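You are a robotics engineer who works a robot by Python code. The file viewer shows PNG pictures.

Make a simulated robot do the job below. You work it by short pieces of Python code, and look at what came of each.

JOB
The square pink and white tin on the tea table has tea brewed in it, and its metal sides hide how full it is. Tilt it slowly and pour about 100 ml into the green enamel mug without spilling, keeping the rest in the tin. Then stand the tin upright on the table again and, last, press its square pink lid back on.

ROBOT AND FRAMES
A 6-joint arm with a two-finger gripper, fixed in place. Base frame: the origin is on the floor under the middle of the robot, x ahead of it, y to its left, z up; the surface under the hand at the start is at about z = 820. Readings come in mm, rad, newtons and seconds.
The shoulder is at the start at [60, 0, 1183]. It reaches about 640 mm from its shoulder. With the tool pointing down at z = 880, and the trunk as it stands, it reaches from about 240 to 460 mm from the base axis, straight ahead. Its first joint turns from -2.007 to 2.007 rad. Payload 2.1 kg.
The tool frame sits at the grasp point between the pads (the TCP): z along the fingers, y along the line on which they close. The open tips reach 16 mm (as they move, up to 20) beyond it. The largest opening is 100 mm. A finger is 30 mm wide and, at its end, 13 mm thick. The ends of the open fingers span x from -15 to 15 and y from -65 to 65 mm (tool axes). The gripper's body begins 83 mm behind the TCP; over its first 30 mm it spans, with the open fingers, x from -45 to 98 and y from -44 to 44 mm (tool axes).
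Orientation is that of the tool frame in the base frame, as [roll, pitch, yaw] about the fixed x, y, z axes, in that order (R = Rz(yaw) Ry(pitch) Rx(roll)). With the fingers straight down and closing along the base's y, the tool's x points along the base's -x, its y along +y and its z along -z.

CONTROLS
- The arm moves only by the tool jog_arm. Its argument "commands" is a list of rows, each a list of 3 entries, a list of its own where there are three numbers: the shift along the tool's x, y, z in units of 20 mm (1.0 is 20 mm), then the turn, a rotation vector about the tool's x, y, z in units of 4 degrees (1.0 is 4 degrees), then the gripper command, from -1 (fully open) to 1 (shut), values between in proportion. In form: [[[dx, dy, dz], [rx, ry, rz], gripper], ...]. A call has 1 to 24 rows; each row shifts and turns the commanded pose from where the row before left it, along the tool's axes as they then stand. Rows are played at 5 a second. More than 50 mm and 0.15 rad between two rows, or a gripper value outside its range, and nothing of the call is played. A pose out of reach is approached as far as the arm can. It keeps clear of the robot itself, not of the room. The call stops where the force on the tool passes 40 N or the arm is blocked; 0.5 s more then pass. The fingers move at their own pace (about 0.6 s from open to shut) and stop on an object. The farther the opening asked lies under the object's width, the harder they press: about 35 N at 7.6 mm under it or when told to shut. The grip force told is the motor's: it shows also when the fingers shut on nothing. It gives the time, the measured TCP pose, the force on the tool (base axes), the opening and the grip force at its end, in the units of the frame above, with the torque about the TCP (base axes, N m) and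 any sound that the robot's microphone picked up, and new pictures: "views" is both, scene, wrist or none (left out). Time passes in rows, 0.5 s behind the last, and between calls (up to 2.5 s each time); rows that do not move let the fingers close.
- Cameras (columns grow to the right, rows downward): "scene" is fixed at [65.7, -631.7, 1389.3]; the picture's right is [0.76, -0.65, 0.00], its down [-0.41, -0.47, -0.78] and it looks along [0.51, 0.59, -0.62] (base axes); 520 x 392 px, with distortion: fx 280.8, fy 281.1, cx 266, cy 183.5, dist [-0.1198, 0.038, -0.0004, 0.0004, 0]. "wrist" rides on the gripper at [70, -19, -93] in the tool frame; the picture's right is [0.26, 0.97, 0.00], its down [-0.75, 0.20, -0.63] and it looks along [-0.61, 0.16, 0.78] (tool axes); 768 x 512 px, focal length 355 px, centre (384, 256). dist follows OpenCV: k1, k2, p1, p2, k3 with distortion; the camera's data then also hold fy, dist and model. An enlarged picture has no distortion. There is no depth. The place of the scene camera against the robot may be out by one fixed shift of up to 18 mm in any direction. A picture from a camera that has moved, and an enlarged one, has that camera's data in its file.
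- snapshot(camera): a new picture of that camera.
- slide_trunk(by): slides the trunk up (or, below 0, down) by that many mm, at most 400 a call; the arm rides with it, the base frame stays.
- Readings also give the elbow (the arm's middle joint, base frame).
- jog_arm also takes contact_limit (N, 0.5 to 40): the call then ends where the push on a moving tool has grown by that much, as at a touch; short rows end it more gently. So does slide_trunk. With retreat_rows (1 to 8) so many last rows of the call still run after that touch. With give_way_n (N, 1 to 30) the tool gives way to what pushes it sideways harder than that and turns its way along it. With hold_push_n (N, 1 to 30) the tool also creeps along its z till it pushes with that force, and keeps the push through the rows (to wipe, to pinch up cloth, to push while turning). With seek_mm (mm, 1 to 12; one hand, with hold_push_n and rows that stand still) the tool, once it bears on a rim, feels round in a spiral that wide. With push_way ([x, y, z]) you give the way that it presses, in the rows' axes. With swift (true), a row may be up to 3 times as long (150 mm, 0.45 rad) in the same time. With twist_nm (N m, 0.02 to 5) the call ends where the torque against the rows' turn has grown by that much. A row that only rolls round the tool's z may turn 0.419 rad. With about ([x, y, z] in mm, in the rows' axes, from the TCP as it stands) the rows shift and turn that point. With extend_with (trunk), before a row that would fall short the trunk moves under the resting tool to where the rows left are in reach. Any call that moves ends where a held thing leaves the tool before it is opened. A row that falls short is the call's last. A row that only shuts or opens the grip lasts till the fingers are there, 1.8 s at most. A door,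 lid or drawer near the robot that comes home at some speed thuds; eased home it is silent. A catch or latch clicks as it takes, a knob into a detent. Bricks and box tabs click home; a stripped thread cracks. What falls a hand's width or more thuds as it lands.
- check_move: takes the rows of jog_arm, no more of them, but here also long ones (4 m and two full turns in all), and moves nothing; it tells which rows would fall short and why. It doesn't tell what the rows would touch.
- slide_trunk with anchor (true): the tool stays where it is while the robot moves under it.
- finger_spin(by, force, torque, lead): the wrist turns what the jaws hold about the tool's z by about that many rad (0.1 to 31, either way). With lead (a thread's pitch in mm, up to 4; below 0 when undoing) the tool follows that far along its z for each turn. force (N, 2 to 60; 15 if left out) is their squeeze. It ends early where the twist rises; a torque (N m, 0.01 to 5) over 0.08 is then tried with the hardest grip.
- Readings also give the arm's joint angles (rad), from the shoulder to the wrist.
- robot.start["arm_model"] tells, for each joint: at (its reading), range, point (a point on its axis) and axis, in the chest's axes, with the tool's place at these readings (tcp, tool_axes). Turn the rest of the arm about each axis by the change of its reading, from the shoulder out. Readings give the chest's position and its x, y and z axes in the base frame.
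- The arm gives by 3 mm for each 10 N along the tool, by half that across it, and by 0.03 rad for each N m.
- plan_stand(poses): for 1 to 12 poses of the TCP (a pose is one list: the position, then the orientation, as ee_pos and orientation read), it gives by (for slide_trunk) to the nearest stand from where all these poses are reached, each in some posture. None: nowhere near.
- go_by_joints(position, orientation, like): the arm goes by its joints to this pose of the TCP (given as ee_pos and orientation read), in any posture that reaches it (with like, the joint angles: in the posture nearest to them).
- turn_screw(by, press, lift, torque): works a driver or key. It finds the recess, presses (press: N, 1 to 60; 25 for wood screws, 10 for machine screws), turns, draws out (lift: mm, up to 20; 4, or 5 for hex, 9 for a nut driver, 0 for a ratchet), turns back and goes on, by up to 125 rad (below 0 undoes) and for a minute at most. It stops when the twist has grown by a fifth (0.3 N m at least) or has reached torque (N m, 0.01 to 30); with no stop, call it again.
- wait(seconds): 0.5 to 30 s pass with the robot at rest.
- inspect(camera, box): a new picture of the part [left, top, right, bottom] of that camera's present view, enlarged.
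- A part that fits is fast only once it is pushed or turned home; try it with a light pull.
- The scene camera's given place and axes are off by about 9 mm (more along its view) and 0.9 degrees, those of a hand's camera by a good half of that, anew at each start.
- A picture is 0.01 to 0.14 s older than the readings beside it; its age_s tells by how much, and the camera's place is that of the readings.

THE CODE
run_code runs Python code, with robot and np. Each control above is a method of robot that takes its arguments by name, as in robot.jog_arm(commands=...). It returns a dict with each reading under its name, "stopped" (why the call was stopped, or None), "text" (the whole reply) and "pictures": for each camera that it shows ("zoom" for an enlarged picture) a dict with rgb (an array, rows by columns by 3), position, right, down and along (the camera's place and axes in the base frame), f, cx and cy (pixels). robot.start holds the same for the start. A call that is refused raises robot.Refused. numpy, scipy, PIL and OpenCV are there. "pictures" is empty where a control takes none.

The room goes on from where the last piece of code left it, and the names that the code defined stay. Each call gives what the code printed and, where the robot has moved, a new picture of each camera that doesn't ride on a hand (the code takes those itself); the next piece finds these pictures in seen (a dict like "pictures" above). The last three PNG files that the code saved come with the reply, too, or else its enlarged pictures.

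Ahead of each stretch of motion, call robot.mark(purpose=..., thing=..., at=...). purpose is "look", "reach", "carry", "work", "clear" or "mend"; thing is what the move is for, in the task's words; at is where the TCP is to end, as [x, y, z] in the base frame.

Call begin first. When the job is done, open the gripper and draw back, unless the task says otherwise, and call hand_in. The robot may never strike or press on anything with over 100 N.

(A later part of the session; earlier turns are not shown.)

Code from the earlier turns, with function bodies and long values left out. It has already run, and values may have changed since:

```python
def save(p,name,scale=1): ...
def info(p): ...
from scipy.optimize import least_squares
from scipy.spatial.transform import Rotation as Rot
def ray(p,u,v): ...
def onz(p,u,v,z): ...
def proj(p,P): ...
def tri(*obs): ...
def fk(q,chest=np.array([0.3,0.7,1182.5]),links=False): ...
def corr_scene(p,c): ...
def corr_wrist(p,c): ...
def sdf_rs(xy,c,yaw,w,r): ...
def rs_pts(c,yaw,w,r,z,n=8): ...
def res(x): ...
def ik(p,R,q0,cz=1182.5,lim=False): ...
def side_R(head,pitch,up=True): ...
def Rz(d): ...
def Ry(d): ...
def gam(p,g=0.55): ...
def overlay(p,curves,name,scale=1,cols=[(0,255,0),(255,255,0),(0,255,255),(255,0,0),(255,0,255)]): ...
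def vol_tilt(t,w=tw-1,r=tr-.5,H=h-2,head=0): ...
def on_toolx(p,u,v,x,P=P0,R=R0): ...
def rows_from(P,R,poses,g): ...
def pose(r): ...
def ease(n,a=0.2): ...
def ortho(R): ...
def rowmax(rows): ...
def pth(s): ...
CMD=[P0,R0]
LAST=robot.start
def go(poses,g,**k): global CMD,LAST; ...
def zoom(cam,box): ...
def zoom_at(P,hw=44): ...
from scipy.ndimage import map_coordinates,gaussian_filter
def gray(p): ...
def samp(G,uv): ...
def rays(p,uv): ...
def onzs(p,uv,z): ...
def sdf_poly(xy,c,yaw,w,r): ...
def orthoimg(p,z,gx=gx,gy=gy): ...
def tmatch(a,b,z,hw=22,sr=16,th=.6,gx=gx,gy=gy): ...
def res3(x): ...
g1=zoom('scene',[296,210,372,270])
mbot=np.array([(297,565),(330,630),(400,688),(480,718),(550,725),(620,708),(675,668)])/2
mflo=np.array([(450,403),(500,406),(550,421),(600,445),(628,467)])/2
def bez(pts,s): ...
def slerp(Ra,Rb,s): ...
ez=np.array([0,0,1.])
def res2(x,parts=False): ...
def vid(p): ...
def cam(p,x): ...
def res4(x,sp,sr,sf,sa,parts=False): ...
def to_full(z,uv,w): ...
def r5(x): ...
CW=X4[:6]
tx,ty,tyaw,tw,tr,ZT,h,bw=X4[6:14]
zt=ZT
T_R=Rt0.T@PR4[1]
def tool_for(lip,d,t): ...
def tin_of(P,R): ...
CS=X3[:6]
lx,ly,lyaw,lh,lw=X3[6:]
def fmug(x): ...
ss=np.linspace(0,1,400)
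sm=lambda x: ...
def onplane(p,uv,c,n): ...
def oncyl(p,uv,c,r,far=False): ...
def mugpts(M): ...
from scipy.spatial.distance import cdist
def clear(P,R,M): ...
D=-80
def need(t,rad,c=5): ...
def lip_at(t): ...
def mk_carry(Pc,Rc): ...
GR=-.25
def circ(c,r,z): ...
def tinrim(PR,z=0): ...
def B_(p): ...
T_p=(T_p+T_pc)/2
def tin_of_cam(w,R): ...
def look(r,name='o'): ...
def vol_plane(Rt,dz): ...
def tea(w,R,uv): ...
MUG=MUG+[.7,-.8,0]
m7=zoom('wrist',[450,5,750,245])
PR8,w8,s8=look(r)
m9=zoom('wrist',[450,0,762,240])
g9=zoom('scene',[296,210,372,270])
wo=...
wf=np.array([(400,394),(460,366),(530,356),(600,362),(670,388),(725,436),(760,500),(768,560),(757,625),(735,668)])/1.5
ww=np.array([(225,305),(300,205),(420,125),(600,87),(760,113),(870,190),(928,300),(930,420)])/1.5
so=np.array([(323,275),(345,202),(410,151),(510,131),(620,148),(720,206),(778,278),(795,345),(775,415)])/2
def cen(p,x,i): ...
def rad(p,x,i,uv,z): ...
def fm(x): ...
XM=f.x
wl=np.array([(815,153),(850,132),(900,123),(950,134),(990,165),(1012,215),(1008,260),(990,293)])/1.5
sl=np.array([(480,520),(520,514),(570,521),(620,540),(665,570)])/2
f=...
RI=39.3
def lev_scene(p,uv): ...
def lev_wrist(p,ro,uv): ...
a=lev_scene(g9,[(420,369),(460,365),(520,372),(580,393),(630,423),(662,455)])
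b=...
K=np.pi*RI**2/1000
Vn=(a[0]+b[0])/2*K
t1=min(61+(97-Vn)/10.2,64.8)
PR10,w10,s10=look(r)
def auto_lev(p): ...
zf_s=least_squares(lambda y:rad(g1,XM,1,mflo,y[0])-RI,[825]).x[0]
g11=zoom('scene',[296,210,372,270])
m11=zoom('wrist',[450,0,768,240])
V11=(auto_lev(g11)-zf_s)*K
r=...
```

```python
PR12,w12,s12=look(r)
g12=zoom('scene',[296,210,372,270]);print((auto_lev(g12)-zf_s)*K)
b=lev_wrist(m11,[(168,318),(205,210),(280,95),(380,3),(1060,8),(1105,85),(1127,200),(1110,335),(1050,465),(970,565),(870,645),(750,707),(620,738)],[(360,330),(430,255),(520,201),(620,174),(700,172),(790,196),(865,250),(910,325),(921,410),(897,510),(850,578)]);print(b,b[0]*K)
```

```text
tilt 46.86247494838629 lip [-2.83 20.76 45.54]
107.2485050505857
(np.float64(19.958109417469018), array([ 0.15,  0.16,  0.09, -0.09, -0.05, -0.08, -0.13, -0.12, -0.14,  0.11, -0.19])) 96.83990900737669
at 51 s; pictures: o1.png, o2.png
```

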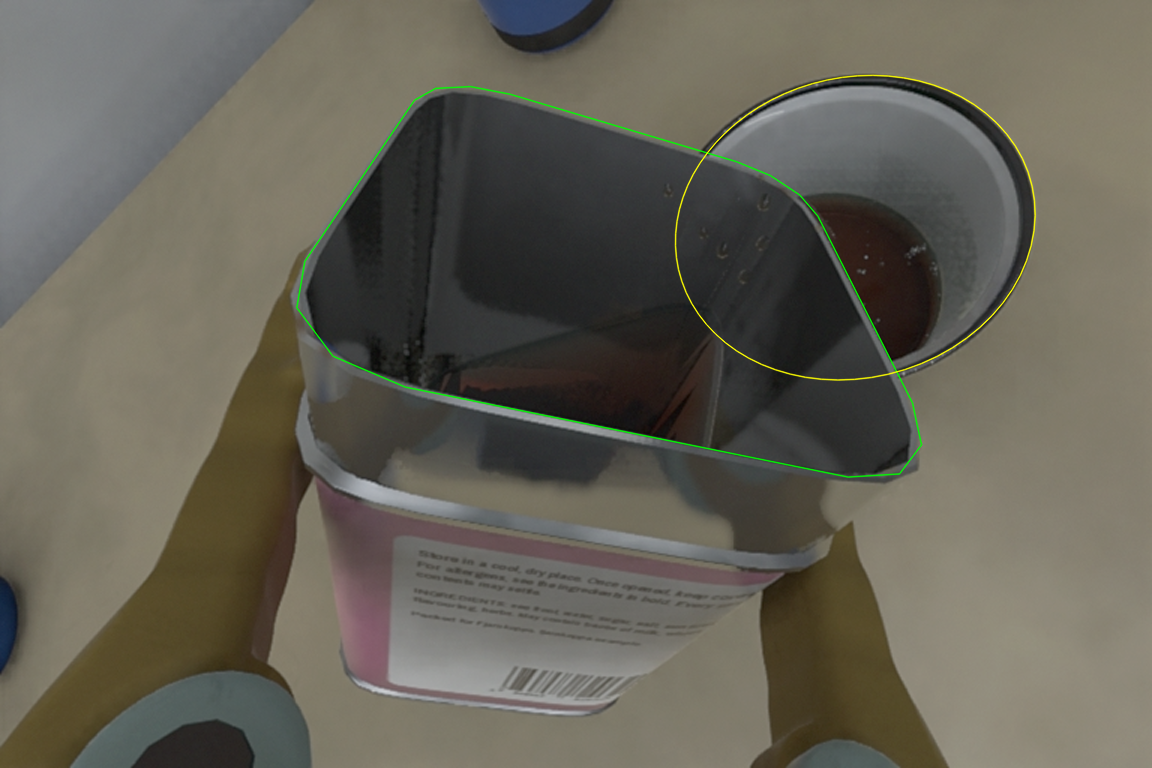

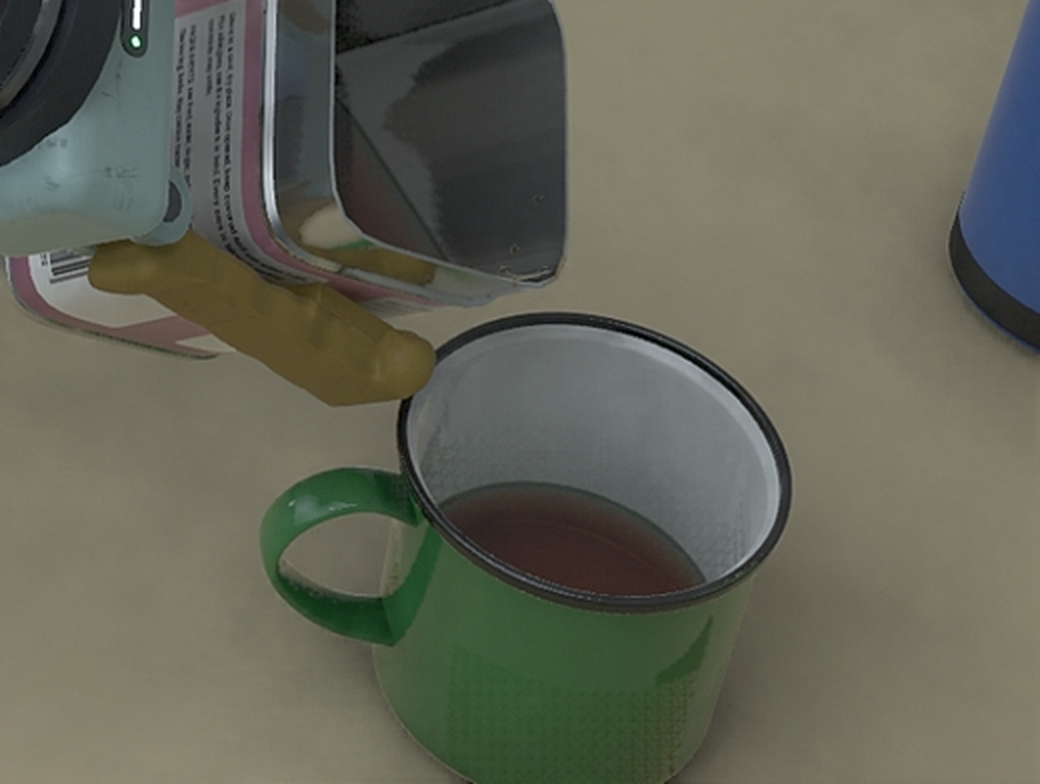

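```python
print(tea(w12,PR12[1],np.array([(470,362),(560,333),(650,306),(690,303),(718,330),(720,380),(713,440)])/1.5))
TP=np.array([412,-158.]);HD=5
def tool_tin(O,d,t): Rt=Rz(d)@Ry(t);return O+Rt@T_p,Rt@T_R
Pd,Rd=tool_tin(np.r_[TP,0],HD-45,0);Pd[2]=889;Rd=side_R(HD,8)
Pc,Rc=CMD
ctrl=[Pc,Pc+[-8,35,25],Pd+[10,-20,90],Pd+[0,0,60],Pd+[0,0,6]]
back=[]
for s in ease(24,.3):
    k=sm(s/.85);t=47*(1-sm(s/.8));d=D+(HD-45-D)*sm(min(1,s/.6))
    Rk=Rz(d)@Ry(t)@T_R;back.append((bez(ctrl,s),slerp(Rk,Rd,sm((s-.8)/.15))))
q=np.array(LAST['joint angles'])
for p,R in back:
    q,e=ik(p,R,q);print(p,q,round(e,3),clear(p,R,MUG))
print(rowmax(rows_from(Pc,Rc,back,0)),robot.check_move(commands=rows_from(Pc,Rc,back[1:]+[(Pd,Rd)],-.25))['text'])
```

```text
{'vol': np.float64(151.2829234830781), 'head': np.float64(-22.523270943173507), 'dz': np.float64(-55.144764533958096), 'res': array([-0.87,  0.13,  0.59,  0.2 , -0.55,  0.03,  0.59])}
[ 488.57 -307.29  944.38] [0.77 1.27 0.   1.21 2.05 0.42 1.47] 0.0 [18.4  8.5 17.6 48.2]
[ 487.78 -304.34  946.21] [0.77 1.25 0.   1.24 2.08 0.42 1.43] 0.0 [21.8 11.7 20.  49.9]
[ 486.42 -299.86  948.64] [0.77 1.23 0.   1.28 2.12 0.44 1.37] 0.0 [26.7 16.2 23.5 52.2]
[ 484.3  -293.57  951.54] [0.77 1.21 0.   1.34 2.17 0.47 1.3 ] 0.0 [33.1 22.  28.5 54.7]
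[ 481.22 -285.21  954.72] [0.77 1.18 0.   1.41 2.21 0.52 1.2 ] 0.0 [41.4 29.5 34.4 57.2]
[ 477.04 -274.62  957.94] [0.78 1.15 0.   1.48 2.24 0.59 1.08] 0.0 [51.5 38.5 41.9 59.6]
[ 471.97 -262.45  960.72] [0.79 1.14 0.   1.56 2.24 0.68 0.95] 0.0 [63.  48.7 51.  61.6]
[ 466.58 -250.02  962.68] [0.81 1.13 0.   1.62 2.23 0.77 0.82] 0.0 [74.6 59.3 60.6 63. ]
[ 461.06 -237.65  963.77] [0.83 1.14 0.   1.66 2.2  0.87 0.7 ] 0.0 [86.1 69.9 70.3 63.9]
[ 455.56 -225.61  963.93] [0.86 1.17 0.   1.69 2.16 0.97 0.58] 0.0 [95.7 80.3 80.1 64.5]
[ 450.23 -214.14  963.12] [0.88 1.2  0.   1.7  2.12 1.06 0.47] 0.0 [103.6  90.1  89.6  64.6]
[ 445.2  -203.45  961.32] [0.9  1.25 0.   1.7  2.09 1.15 0.37] 0.0 [110.7  99.4  98.3  64.2]
[ 440.55 -193.71  958.5 ] [0.91 1.29 0.   1.71 2.08 1.23 0.26] 0.0 [117.1 108.  106.1  63.1]
[ 436.37 -185.04  954.66] [0.91 1.34 0.   1.72 2.1  1.3  0.16] 0.0 [122.5 115.6 112.5  61.1]
[ 432.72 -177.54  949.78] [0.9  1.39 0.   1.73 2.13 1.37 0.07] 0.0 [127.4 121.9 117.6  58. ]
[ 429.65 -171.25  943.87] [0.9  1.44 0.   1.72 2.15 1.42 0.  ] 0.0 [131.9 127.  121.6  53.5]
[ 427.16 -166.2   936.94] [ 0.9   1.48  0.    1.71  2.16  1.45 -0.04] 0.0 [136.  131.  124.5  47.5]
[ 425.27 -162.37  929.  ] [ 0.89  1.52  0.    1.69  2.16  1.46 -0.06] 0.0 [139.8 134.1 126.5  39.7]
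[ 424.03 -159.87  920.9 ] [ 0.89  1.56  0.    1.67  2.17  1.47 -0.07] 0.0 [142.5 136.3 127.6  31.5]
[ 423.32 -158.46  913.42] [ 0.88  1.59  0.    1.63  2.18  1.48 -0.07] 0.0 [144.  137.6 128.3  23.9]
[ 422.97 -157.74  906.87] [ 0.88  1.62  0.    1.6   2.18  1.48 -0.07] 0.0 [144.7 138.2 128.   17.3]
[ 422.81 -157.43  901.5 ] [ 0.88  1.65  0.    1.57  2.18  1.48 -0.07] 0.0 [145.  138.4 127.9  11.9]
[ 422.76 -157.33  897.5 ] [ 0.88  1.67  0.    1.55  2.18  1.47 -0.06] 0.0 [145.1 138.4 127.7   7.9]
[ 422.75 -157.31  895.  ] [ 0.88  1.68  0.    1.54  2.18  1.47 -0.06] 0.0 [145.1 138.4 127.7   5.4]
(np.float64(13.687811013235418), np.float64(0.12083195997907988)) every row is in reach
at 51 s; pictures: scene
```

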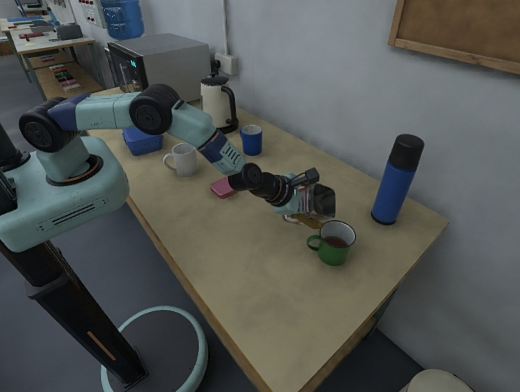

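```python
robot.mark(purpose='carry',thing='square pink and white tin',at=Pd.tolist())
r=go(back,GR)
r=go([(Pd+[0,0,z],Rd) for z in(4,2,.5,-.5,-1.3)],GR,contact_limit=4);print(r['text'])
PR13=pose(r);w13=robot.snapshot(camera='wrist')['pictures']['wrist'];save(gam(w13,.7),'a.png',1.5)
s13=zoom_at(np.r_[TP,880],44);save(gam(s13,.75),'b.png',2)
```

```text
t 56.2 stop None pos [ 424.4 -158.4  895.3] err [ 1.65 -1.09  0.3 ] [ 0.08  0.25 -0.05] F [-0.4, 1.0, -3.4] T [-0.03, 0.0, -0.03] grip 82.5 31.6 q [0.876, 1.677, 0.0, 1.538, 2.189, 1.47, -0.059] chest [0.1, -1.2, 1183.5] None
t 57.6 stop stopped in row 5: the force on the tool changed by as much as was asked; the commanded pose now lies on the row's line, as far along as the tool got pos [ 423.2 -157.1  889.5] err [0.45 0.21 1.8 ] [-0.22 -0.01 -0.32] F [-0.2, -0.1, -3.1] T [0.03, -0.05, 0.01] grip 82.5 31.2 q [0.88, 1.707, 0.0, 1.501, 2.185, 1.471, -0.059] chest [0.3, -1.1, 1183.4] None
t: 57.6
ee_pos: [423.2, -157.1, 889.5]
orientation: [3.114, -1.431, 0.109]
contact_force: [-0.2, -0.1, -3.1]
torque: [0.03, -0.05, 0.01]
grip_width: 82.5
gripper_force: 31.2
joint angles: [0.88, 1.707, 0.0, 1.501, 2.185, 1.471, -0.059]
elbow: [194.1, -164.1, 1121.6]
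joints allow a turn about the tool's z of: [2.967, -2.967]
trunk travel left (down, up): [-818.0, 172.0]
chest position: [0.3, -1.1, 1183.4]
chest axes: [[1.0, 0.0, -0.0007], [0.0, 1.0, 0.0002], [0.0007, -0.0002, 1.0]]
stopped in row 5: the force on the tool changed by as much as was asked; the commanded pose now lies on the row's line, as far along as the tool got
at 58 s; pictures: scene, a.png, b.png
```

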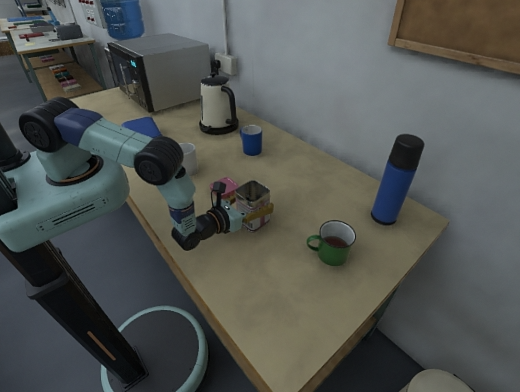

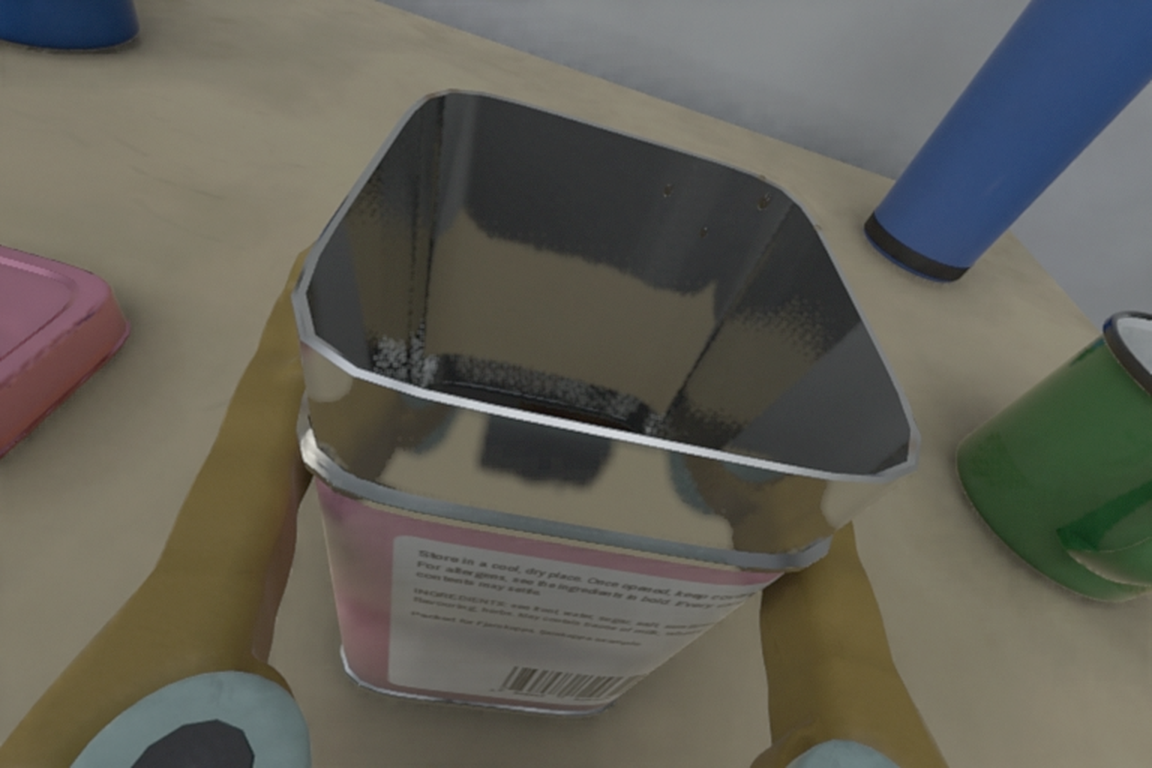

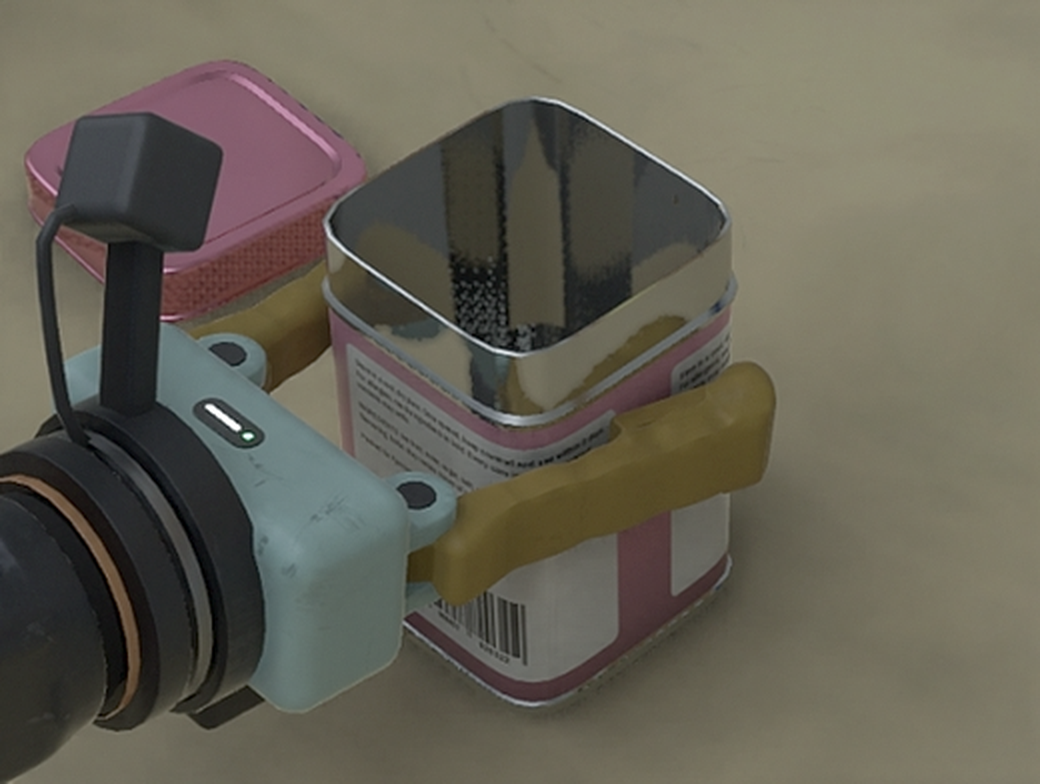

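```python
l13=zoom('wrist',[270,190,480,330]);save(gam(l13,.5),'c.png')
print(tea(w13,PR13[1],np.array([(460,381),(520,392),(580,405),(625,419)])/1.5))
def down_R(yaw): return Rz(yaw)@np.diag([-1.,1,-1])
LY=np.degrees(lyaw);Rl=down_R(LY);prel=np.array([lx,ly,900.])
Pa=Pd+[0,0,-.6];uh=Rz(HD)[:,0]
qa,_=ik(Pd-45*uh+85*ez,Rd,LAST['joint angles']);ql,e=ik(prel,Rl,[0,1,0,1,0,1,0]);print(qa,ql,e)
ctrl=[Pa,Pa-45*uh+70*ez,Pa-70*uh+190*ez,prel+[-50,10,110],prel]
BP=np.array([bez(ctrl,s) for s in ss])
def lp(s):
    k=np.clip((s-.16)/.84,0,1);k=.5*k+.5*sm(k);R=ortho(fk(qa+(ql-qa)*k)[1]);return bez(ctrl,s),R
TINP=np.vstack([rs_pts(TP,np.radians(HD),tw+3,tr+1,z,4) for z in np.arange(825,934,4)]);TINP=np.vstack([TINP*(1-a)+np.roll(TINP,1,0)*a for a in np.arange(0,1,.1)])
FA=np.array([[x,sg*np.interp(z,[-83,-22,16],[a,b,c]),z] for a,b,c in((33,44,52),(45,58,65)) for x in np.linspace(-15,15,5) for z in np.linspace(-83,16,20) for sg in(-1,1)]+[[x,y,z] for x in np.linspace(-45,98,10) for y in np.linspace(-44,44,7) for z in(-83,-130)])
q=np.array(LAST['joint angles'])
for s in np.linspace(0,1,26):
    p,R=lp(s);q,e=ik(p,R,q);print(round(s,2),p,q,round(e,3),round(cdist(FA@R.T+p,TINP).min(),1))
```

```text
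{'vol': np.float64(160.54310241793704), 'head': np.float64(-78.32663656056378), 'dz': np.float64(-78.117924411937), 'res': array([-0.01,  0.3 ,  0.29, -0.54])}
[ 1.06  1.32  0.    2.03  2.01  1.52 -0.19] [-0.04  1.13  0.    1.26 -0.    0.74  0.04] 6.615757013656114e-16
0.0 [ 422.75 -157.31  888.4 ] [ 0.88  1.71  0.    1.49  2.18  1.47 -0.05] 0.0 3.5
0.04 [ 415.78 -157.87  900.02] [ 0.91  1.66  0.    1.59  2.16  1.49 -0.08] 0.0 5.1
0.08 [ 409.23 -158.14  912.25] [ 0.93  1.6   0.    1.67  2.13  1.5  -0.11] 0.0 6.3
0.12 [ 403.16 -157.86  924.75] [ 0.95  1.54  0.    1.76  2.11  1.51 -0.14] 0.0 6.9
0.16 [ 397.59 -156.86  937.23] [ 0.97  1.48  0.    1.84  2.1   1.52 -0.16] 0.0 7.0
0.2 [ 392.58 -154.95  949.39] [ 1.02  1.43  0.    1.84  1.96  1.48 -0.13] 0.0 6.5
0.24 [ 388.14 -152.01  960.98] [ 1.06  1.38  0.    1.8   1.81  1.43 -0.07] 0.0 12.8
0.28 [ 384.31 -147.95  971.75] [1.08 1.33 0.   1.74 1.66 1.41 0.01] 0.0 24.8
0.32 [ 381.1  -142.71  981.51] [1.08 1.3  0.   1.66 1.5  1.41 0.1 ] 0.0 36.5
0.36 [ 378.55 -136.26  990.06] [1.07 1.28 0.   1.55 1.35 1.43 0.19] 0.0 49.1
0.4 [ 376.67 -128.62  997.23] [1.03 1.27 0.   1.43 1.22 1.47 0.27] 0.0 59.9
0.44 [ 375.47 -119.82 1002.89] [0.98 1.27 0.   1.29 1.1  1.52 0.34] 0.0 64.2
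0.48 [ 374.97 -109.97 1006.91] [0.92 1.28 0.   1.15 0.99 1.58 0.38] 0.0 66.3
0.52 [ 375.16  -99.17 1009.2 ] [0.85 1.29 0.   1.02 0.89 1.64 0.4 ] 0.0 71.6
0.56 [ 376.06  -87.57 1009.7 ] [0.77 1.29 0.   0.91 0.79 1.68 0.4 ] 0.0 73.9
0.6 [ 377.66  -75.36 1008.34] [0.68 1.29 0.   0.83 0.7  1.7  0.38] 0.0 72.1
0.64 [ 379.95  -62.77 1005.13] [0.59 1.27 0.   0.8  0.61 1.69 0.34] 0.0 68.9
0.68 [ 382.93  -50.06 1000.04] [0.49 1.23 0.   0.82 0.52 1.64 0.28] 0.0 64.2
0.72 [386.59 -37.51 993.11] [0.4  1.18 0.   0.88 0.43 1.56 0.22] 0.0 58.2
0.76 [390.92 -25.46 984.38] [0.31 1.13 0.   0.96 0.36 1.45 0.17] 0.0 54.4
0.8 [395.88 -14.27 973.93] [0.23 1.09 0.   1.04 0.29 1.33 0.12] 0.0 53.4
0.84 [401.47  -4.33 961.86] [0.15 1.06 0.   1.12 0.22 1.2  0.09] 0.0 56.6
0.88 [407.65   3.9  948.27] [0.08 1.05 0.   1.19 0.16 1.07 0.07] 0.0 61.1
0.92 [414.39   9.97 933.32] [0.03 1.06 0.   1.24 0.11 0.94 0.05] 0.0 64.6
0.96 [421.66  13.38 917.16] [-0.01  1.09  0.    1.27  0.05  0.84  0.05] 0.0 66.5
1.0 [429.43  13.57 900.  ] [-0.04  1.13  0.    1.26 -0.    0.74  0.04] 0.0 67.0
at 58 s; pictures: c.png
```

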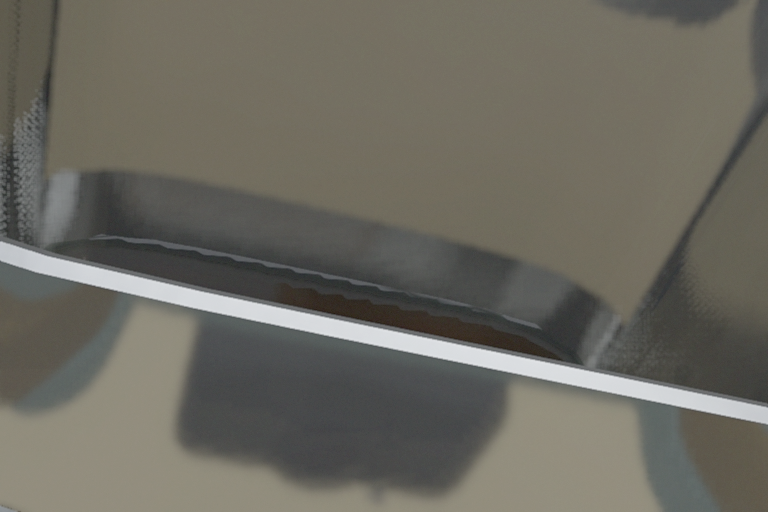

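```python
def lp(s):
    k=np.clip((s-.22)/.76,0,1);k=.7*k+.3*sm(k);R=ortho(fk(qa+(ql-qa)*k)[1]);return bez(ctrl,s),R
ctrl=[Pa,Pa-45*uh+70*ez,Pa-80*uh+180*ez+[0,25,0],prel+[-55,10,105],prel]
SS=np.linspace(0,1,300);PP=[lp(s) for s in SS]
dl=[np.hypot(np.linalg.norm(a[0]-b[0])/22,Rot.from_matrix(a[1].T@b[1]).magnitude()/.14) for a,b in zip(PP[:-1],PP[1:])];LL=np.r_[0,np.cumsum(dl)];LL/=LL[-1]
p1=[lp(np.interp(.58*s,LL,SS)) for s in ease(21,.15)];p2=[lp(np.interp(.58+.42*s,LL,SS)) for s in ease(16,.2)]
q=np.array(LAST['joint angles']);mn=9
for p,R in p1+p2:
    q,e=ik(p,R,q);mn=min(mn,q[3]);assert e<1e-6
print(mn,rowmax(rows_from(*CMD,p1+p2,0)),[round(float(cdist(FA@R.T+p,TINP).min()),1) for p,R in p1[:12]])
c=robot.check_move(commands=rows_from(*CMD,(p1+p2)[::2],-1))['text'];print(c);assert c.startswith('every')
robot.mark(purpose='clear',thing='square pink and white tin',at=p1[-1][0].tolist())
r=go([(Pa,Rd)]*2,[-.7,-1]);assert r['grip_width']>98
w14=robot.snapshot(camera='wrist')['pictures']['wrist'];PR14=pose(r)
r=go(p1,-1);assert not r['stopped']
w15=robot.snapshot(camera='wrist')['pictures']['wrist'];PR15=pose(r)
robot.mark(purpose='reach',thing='square pink lid',at=[float(lx),float(ly),841])
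r=go(p2,-1)
w16=robot.snapshot(camera='wrist')['pictures']['wrist'];PR16=pose(r)
overlay(gam(corr_wrist(w16,CW),.75),[rs_pts([lx,ly],lyaw,lw,tr+1,zt+lh,4),rs_pts([lx,ly],lyaw,lw+1.5,tr+2,zt,4)],'o1.png',1.5)
s16=zoom_at(np.r_[TP,880],44);overlay(gam(corr_scene(s16,CS),.75),[rs_pts(TP,np.radians(HD),tw,tr,zt+h,4)],'o2.png',2)
```

```text
0.9456909135271483 (np.float64(20.215775370197303), np.float64(0.12080303771146257)) [4.3, 5.5, 5.6, 3.9, 6.0, 15.9, 24.9, 33.6, 43.4, 52.2, 57.8, 57.6]
every row is in reach
t 59.1 stop None pos [ 424.8 -157.7  889.2] err [ 2.05 -0.39  0.8 ] [0.04 0.3  0.53] F [-0.2, -0.2, -0.6] T [0.01, -0.01, 0.0] grip 100.2 0.1 q [0.885, 1.71, 0.0, 1.484, 2.168, 1.457, -0.044] chest [1.2, 0.3, 1183.0] None
t 63.8 stop None pos [374.6 -59.  999.3] err [ 0.11 -2.18 -1.31] [ 0.04 -0.08  0.26] F [-0.4, -0.4, 0.8] T [0.0, 0.0, -0.02] grip 100.2 0.0 q [0.625, 1.237, 0.0, 0.949, 0.672, 1.621, 0.318] chest [1.2, 0.4, 1183.0] None
t 67.3 stop None pos [428.2  14.  900.5] err [-1.23  0.43  0.5 ] [-0.09  0.17 -0.01] F [0.4, -1.3, -0.5] T [0.0, 0.01, -0.01] grip 100.2 0.1 q [-0.035, 1.134, 0.0, 1.258, -0.002, 0.75, 0.042] chest [1.4, 0.5, 1183.0] None
at 67 s; pictures: scene, o1.png, o2.png
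```

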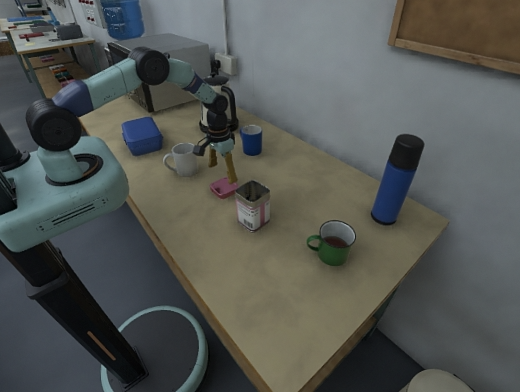

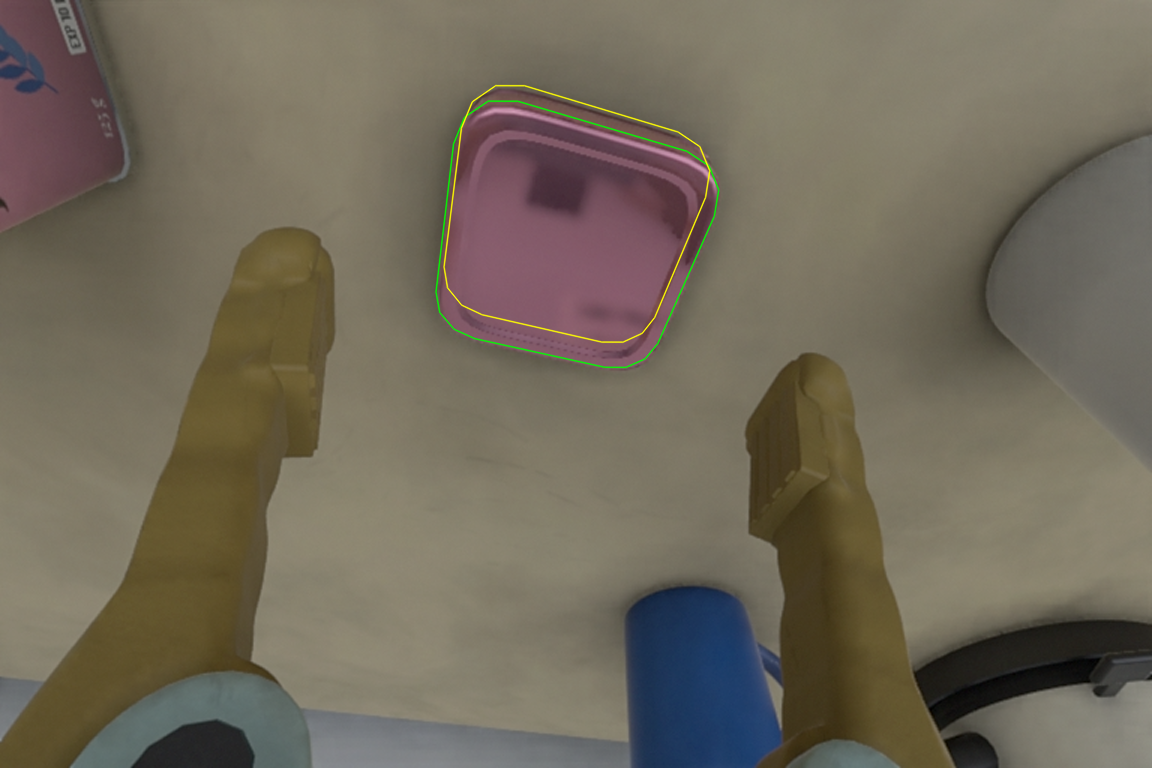

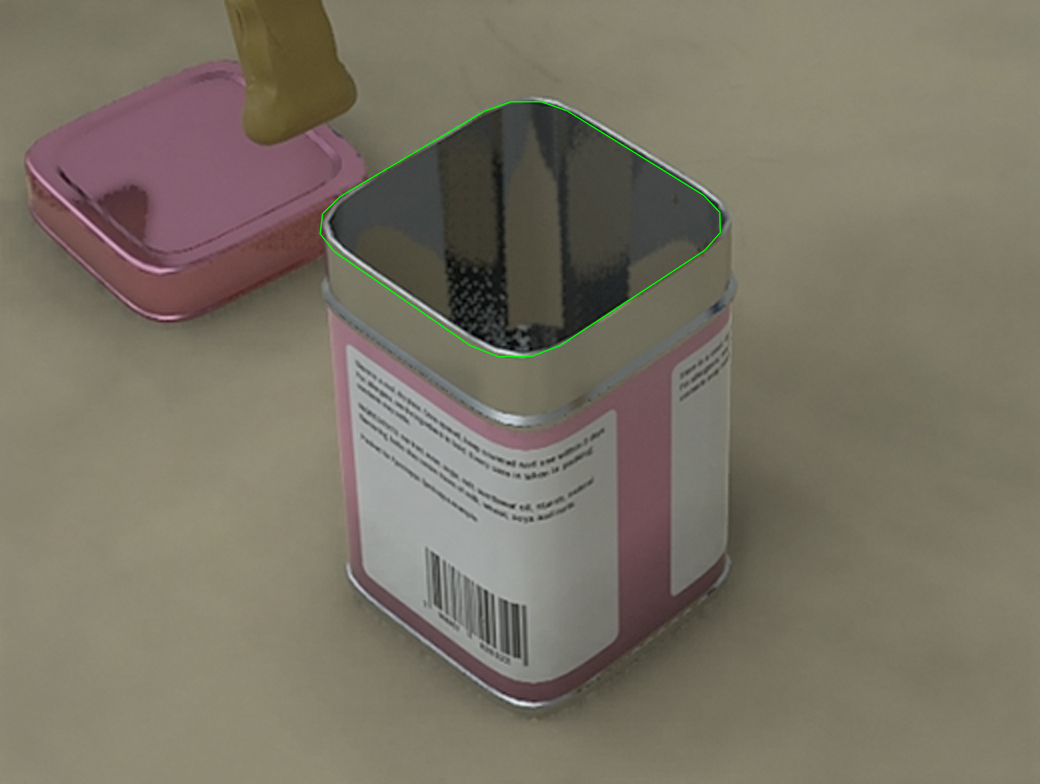

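```python
l16=zoom('wrist',[228,45,543,255]);save(gam(l16,.7),'a.png',1.5)
overlay(gam(corr_wrist(l16,CW),.7),[rs_pts([lx,ly],lyaw,lw,tr+1,zt+lh,4),rs_pts([lx,ly],lyaw,lw+1.5,tr+2,zt,4)],'o1.png',1.5)
overlay(gam(corr_wrist(w15,CW),.75),[rs_pts(TP,np.radians(HD),tw,tr,zt+h,4),rs_pts([lx,ly],lyaw,lw,tr+1,zt+lh,4)],'o2.png')
```

```text
at 67 s; pictures: a.png, o1.png, o2.png
```

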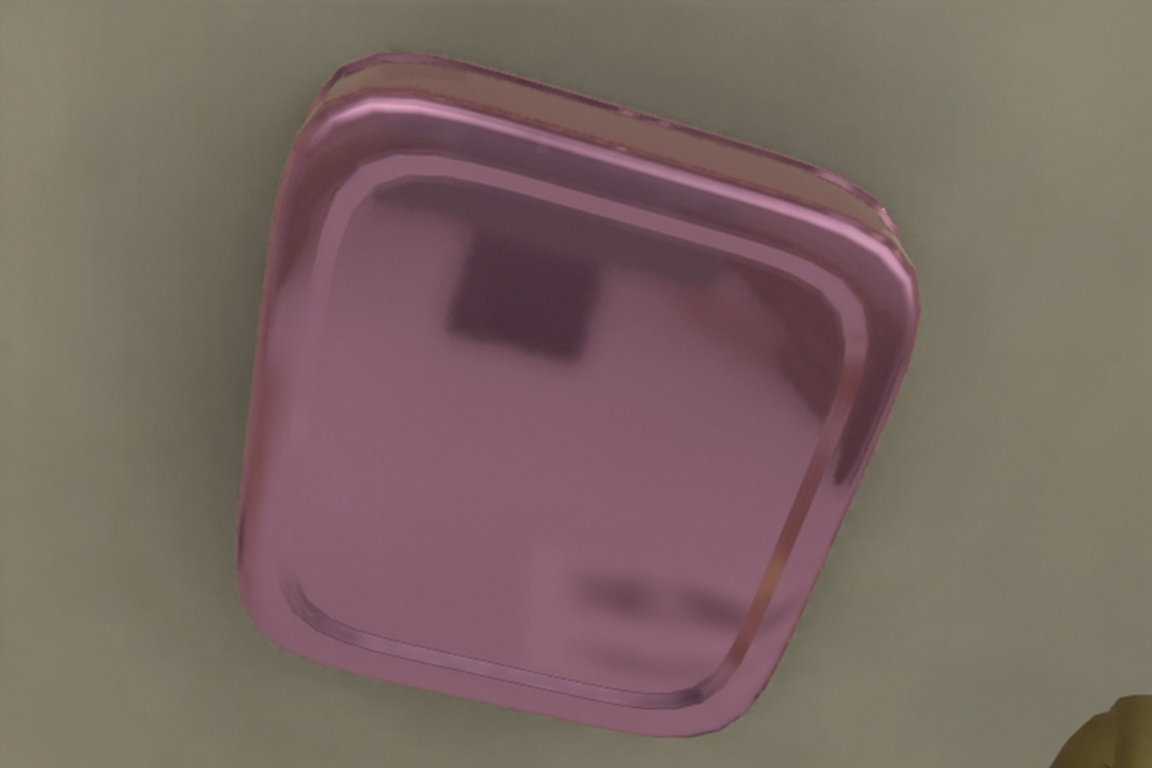

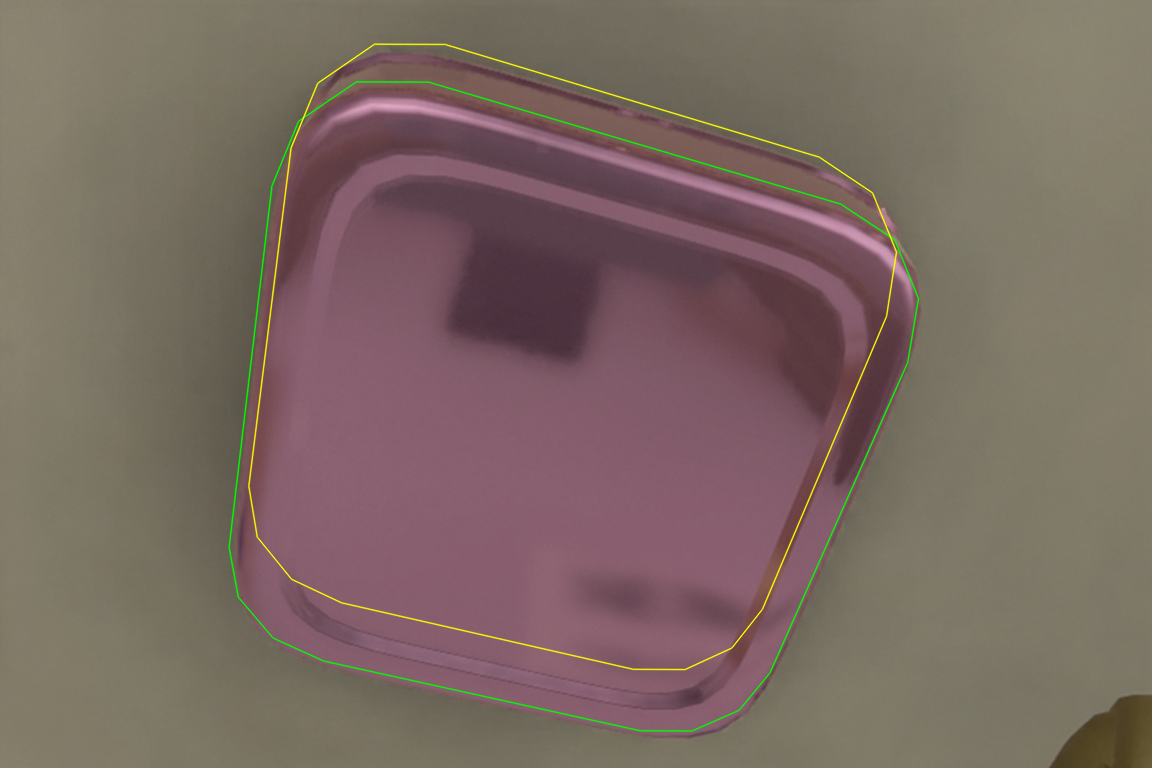

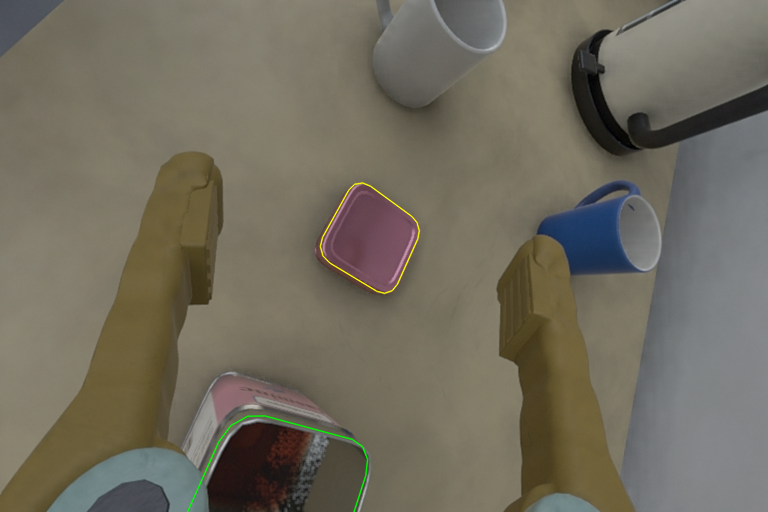

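```python
lt=np.array([(279,190),(260,330),(243,480),(236,560),(248,612),(285,650),(340,671),(480,703),(640,736),(715,732),(760,698),(785,655),(850,505),(910,355),(919,295),(440,93),(600,139),(800,199)])/1.5
lb=np.array([(440,56),(540,83),(700,128),(820,166)])/1.5
c16=corr_wrist(l16,CW)
f=least_squares(lambda x:np.r_[sdf_rs(onzs(c16,lt,zt+15),x[:2],x[2],x[3],x[4]),sdf_rs(onzs(c16,lb,zt+1),x[:2],x[2],x[3]+x[5],x[4])],[lx,ly,0,75,15,1]);print(f.x,np.degrees(f.x[2]),f.fun);XL=f.x
Rl=down_R(np.degrees(XL[2]));pl=np.array([(2*XL[0]+lx)/3,(2*XL[1]+ly)/3,841.5])
robot.mark(purpose='reach',thing='square pink lid',at=pl.tolist())
Pc,Rc=CMD;e=ease(8,.35)
r=go([(Pc+(pl-Pc)*s,slerp(Rc,Rl,s)) for s in e],list(-1+.2*e));assert not r['stopped'] and abs(r['contact_force'][2])<3
r=go([(pl,Rl)]*3,[-.62,-.45,-.25])
w17=robot.snapshot(camera='wrist')['pictures']['wrist'];PR17=pose(r)
overlay(gam(corr_wrist(w17,CW),.75),[rs_pts(XL[:2],XL[2],XL[3],XL[4],zt+15)],'o1.png',1.5)
save(gam(zoom_at(pl,40),.75),'b.png',2)
```

```text
[431.27  14.47   0.    77.51  15.36   2.45] 0.03862028582961932 [-0.29 -0.   -0.   -0.25  0.    0.   -0.05  0.32  0.12  0.29 -0.21  0.05 -0.06 -0.61  0.11  0.29  0.28  0.01 -0.17  0.05  0.22 -0.1 ]
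t 69.4 stop None pos [431.   13.9 842.4] err [ 0.34 -0.27  0.9 ] [-0.03  0.06  0.28] F [0.0, 0.6, -0.8] T [-0.02, 0.0, 0.01] grip 88.9 0.1 q [-0.037, 1.367, 0.0, 1.091, 0.0, 0.686, 0.031] chest [1.3, 0.4, 1183.0] None
t 70.6 stop None pos [430.5  14.3 840.9] err [-0.16  0.13 -0.6 ] [-0.03  0.06  0.28] F [-0.3, -0.1, -0.8] T [-0.04, 0.04, -0.03] grip 81.5 32.1 q [-0.035, 1.363, 0.0, 1.096, 0.0, 0.682, 0.03] chest [1.3, 0.5, 1183.0] None
at 71 s; pictures: scene, o1.png, b.png
```

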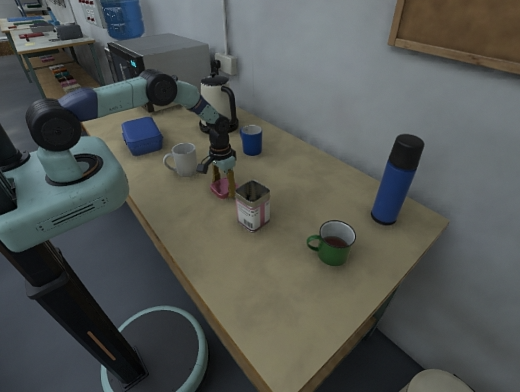

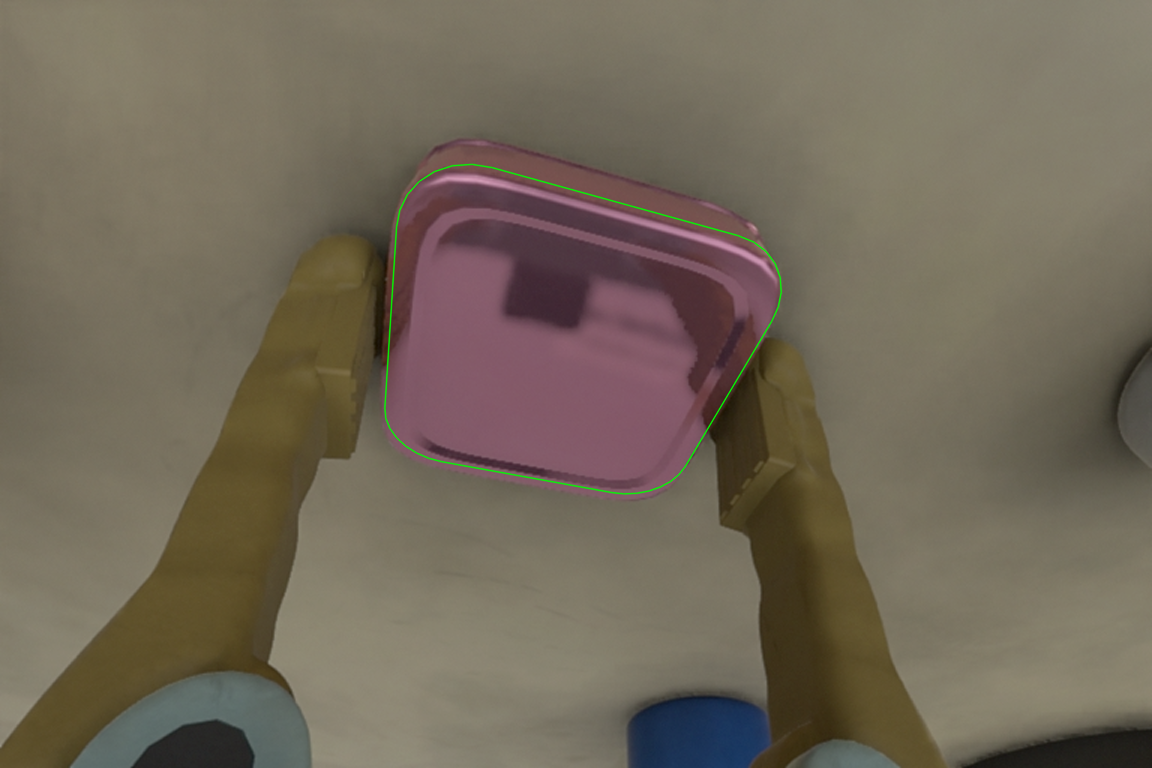

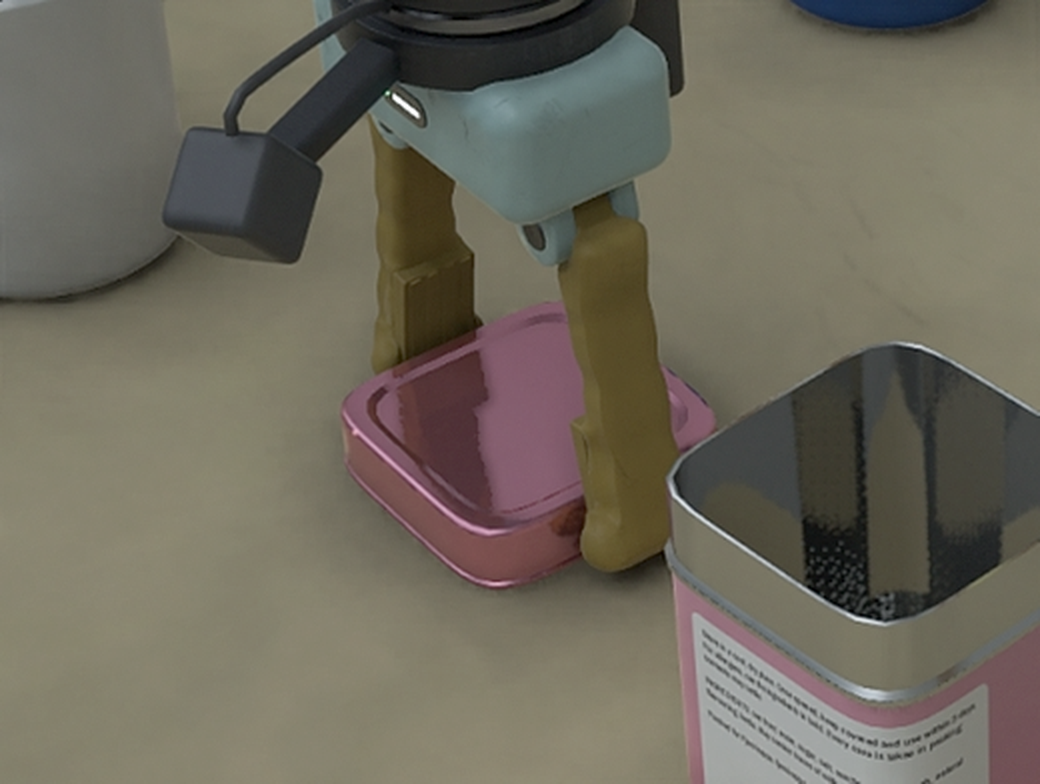

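```python
l17=zoom('wrist',[200,85,584,341])
TP2=TP+[1.2,-1.0];Rt_=down_R(HD);pt=np.r_[TP2,992.]
robot.mark(purpose='carry',thing='square pink lid',at=[*map(float,TP2),955])
ctrl=[pl,pl+[0,0,150],pl+[-5,-25,185],pt+[3,40,22],pt]
BP=np.array([bez(ctrl,s) for s in ss]);LL=np.r_[0,np.cumsum(np.linalg.norm(np.diff(BP,axis=0),axis=1))]
pp=[(bez(ctrl,np.interp(s*LL[-1],LL,ss)),slerp(Rl,Rt_,sm(s))) for s in ease(17,.3)]
LIDP=np.vstack([rs_pts([0,0],0,80,15,z) for z in(4,22)]);LIDP=np.vstack([LIDP,FA])
mc=min(cdist(LIDP@R.T+p,TINP).min() for p,R in pp);c=robot.check_move(commands=rows_from(*CMD,pp,GR))['text'];print(mc,c);assert mc>25 and c.startswith('every')
r=go(pp,GR);PR18=pose(r)
w18=robot.snapshot(camera='wrist')['pictures']['wrist'];l18=zoom('wrist',[200,85,584,341]);t18=zoom('wrist',[255,20,540,210]);s18=zoom_at(np.r_[TP2,935],44)
save(gam(l18,.7),'a.png',1.5);save(gam(t18,.7),'b.png',1.5);save(gam(s18,.75),'c.png',2)
```

```text
37.02429040265684 every row is in reach
t 74.5 stop None pos [ 414.9 -159.9  992.5] err [ 1.7 -0.9  0.5] [ 0.15 -0.04  0.13] F [-0.7, -0.4, -0.4] T [-0.01, -0.02, 0.01] grip 81.5 31.0 q [0.426, 0.965, 0.0, 1.11, 0.003, 1.065, -0.517] chest [1.3, 0.4, 1183.0] None
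at 74 s; pictures: scene, a.png, b.png, c.png
```

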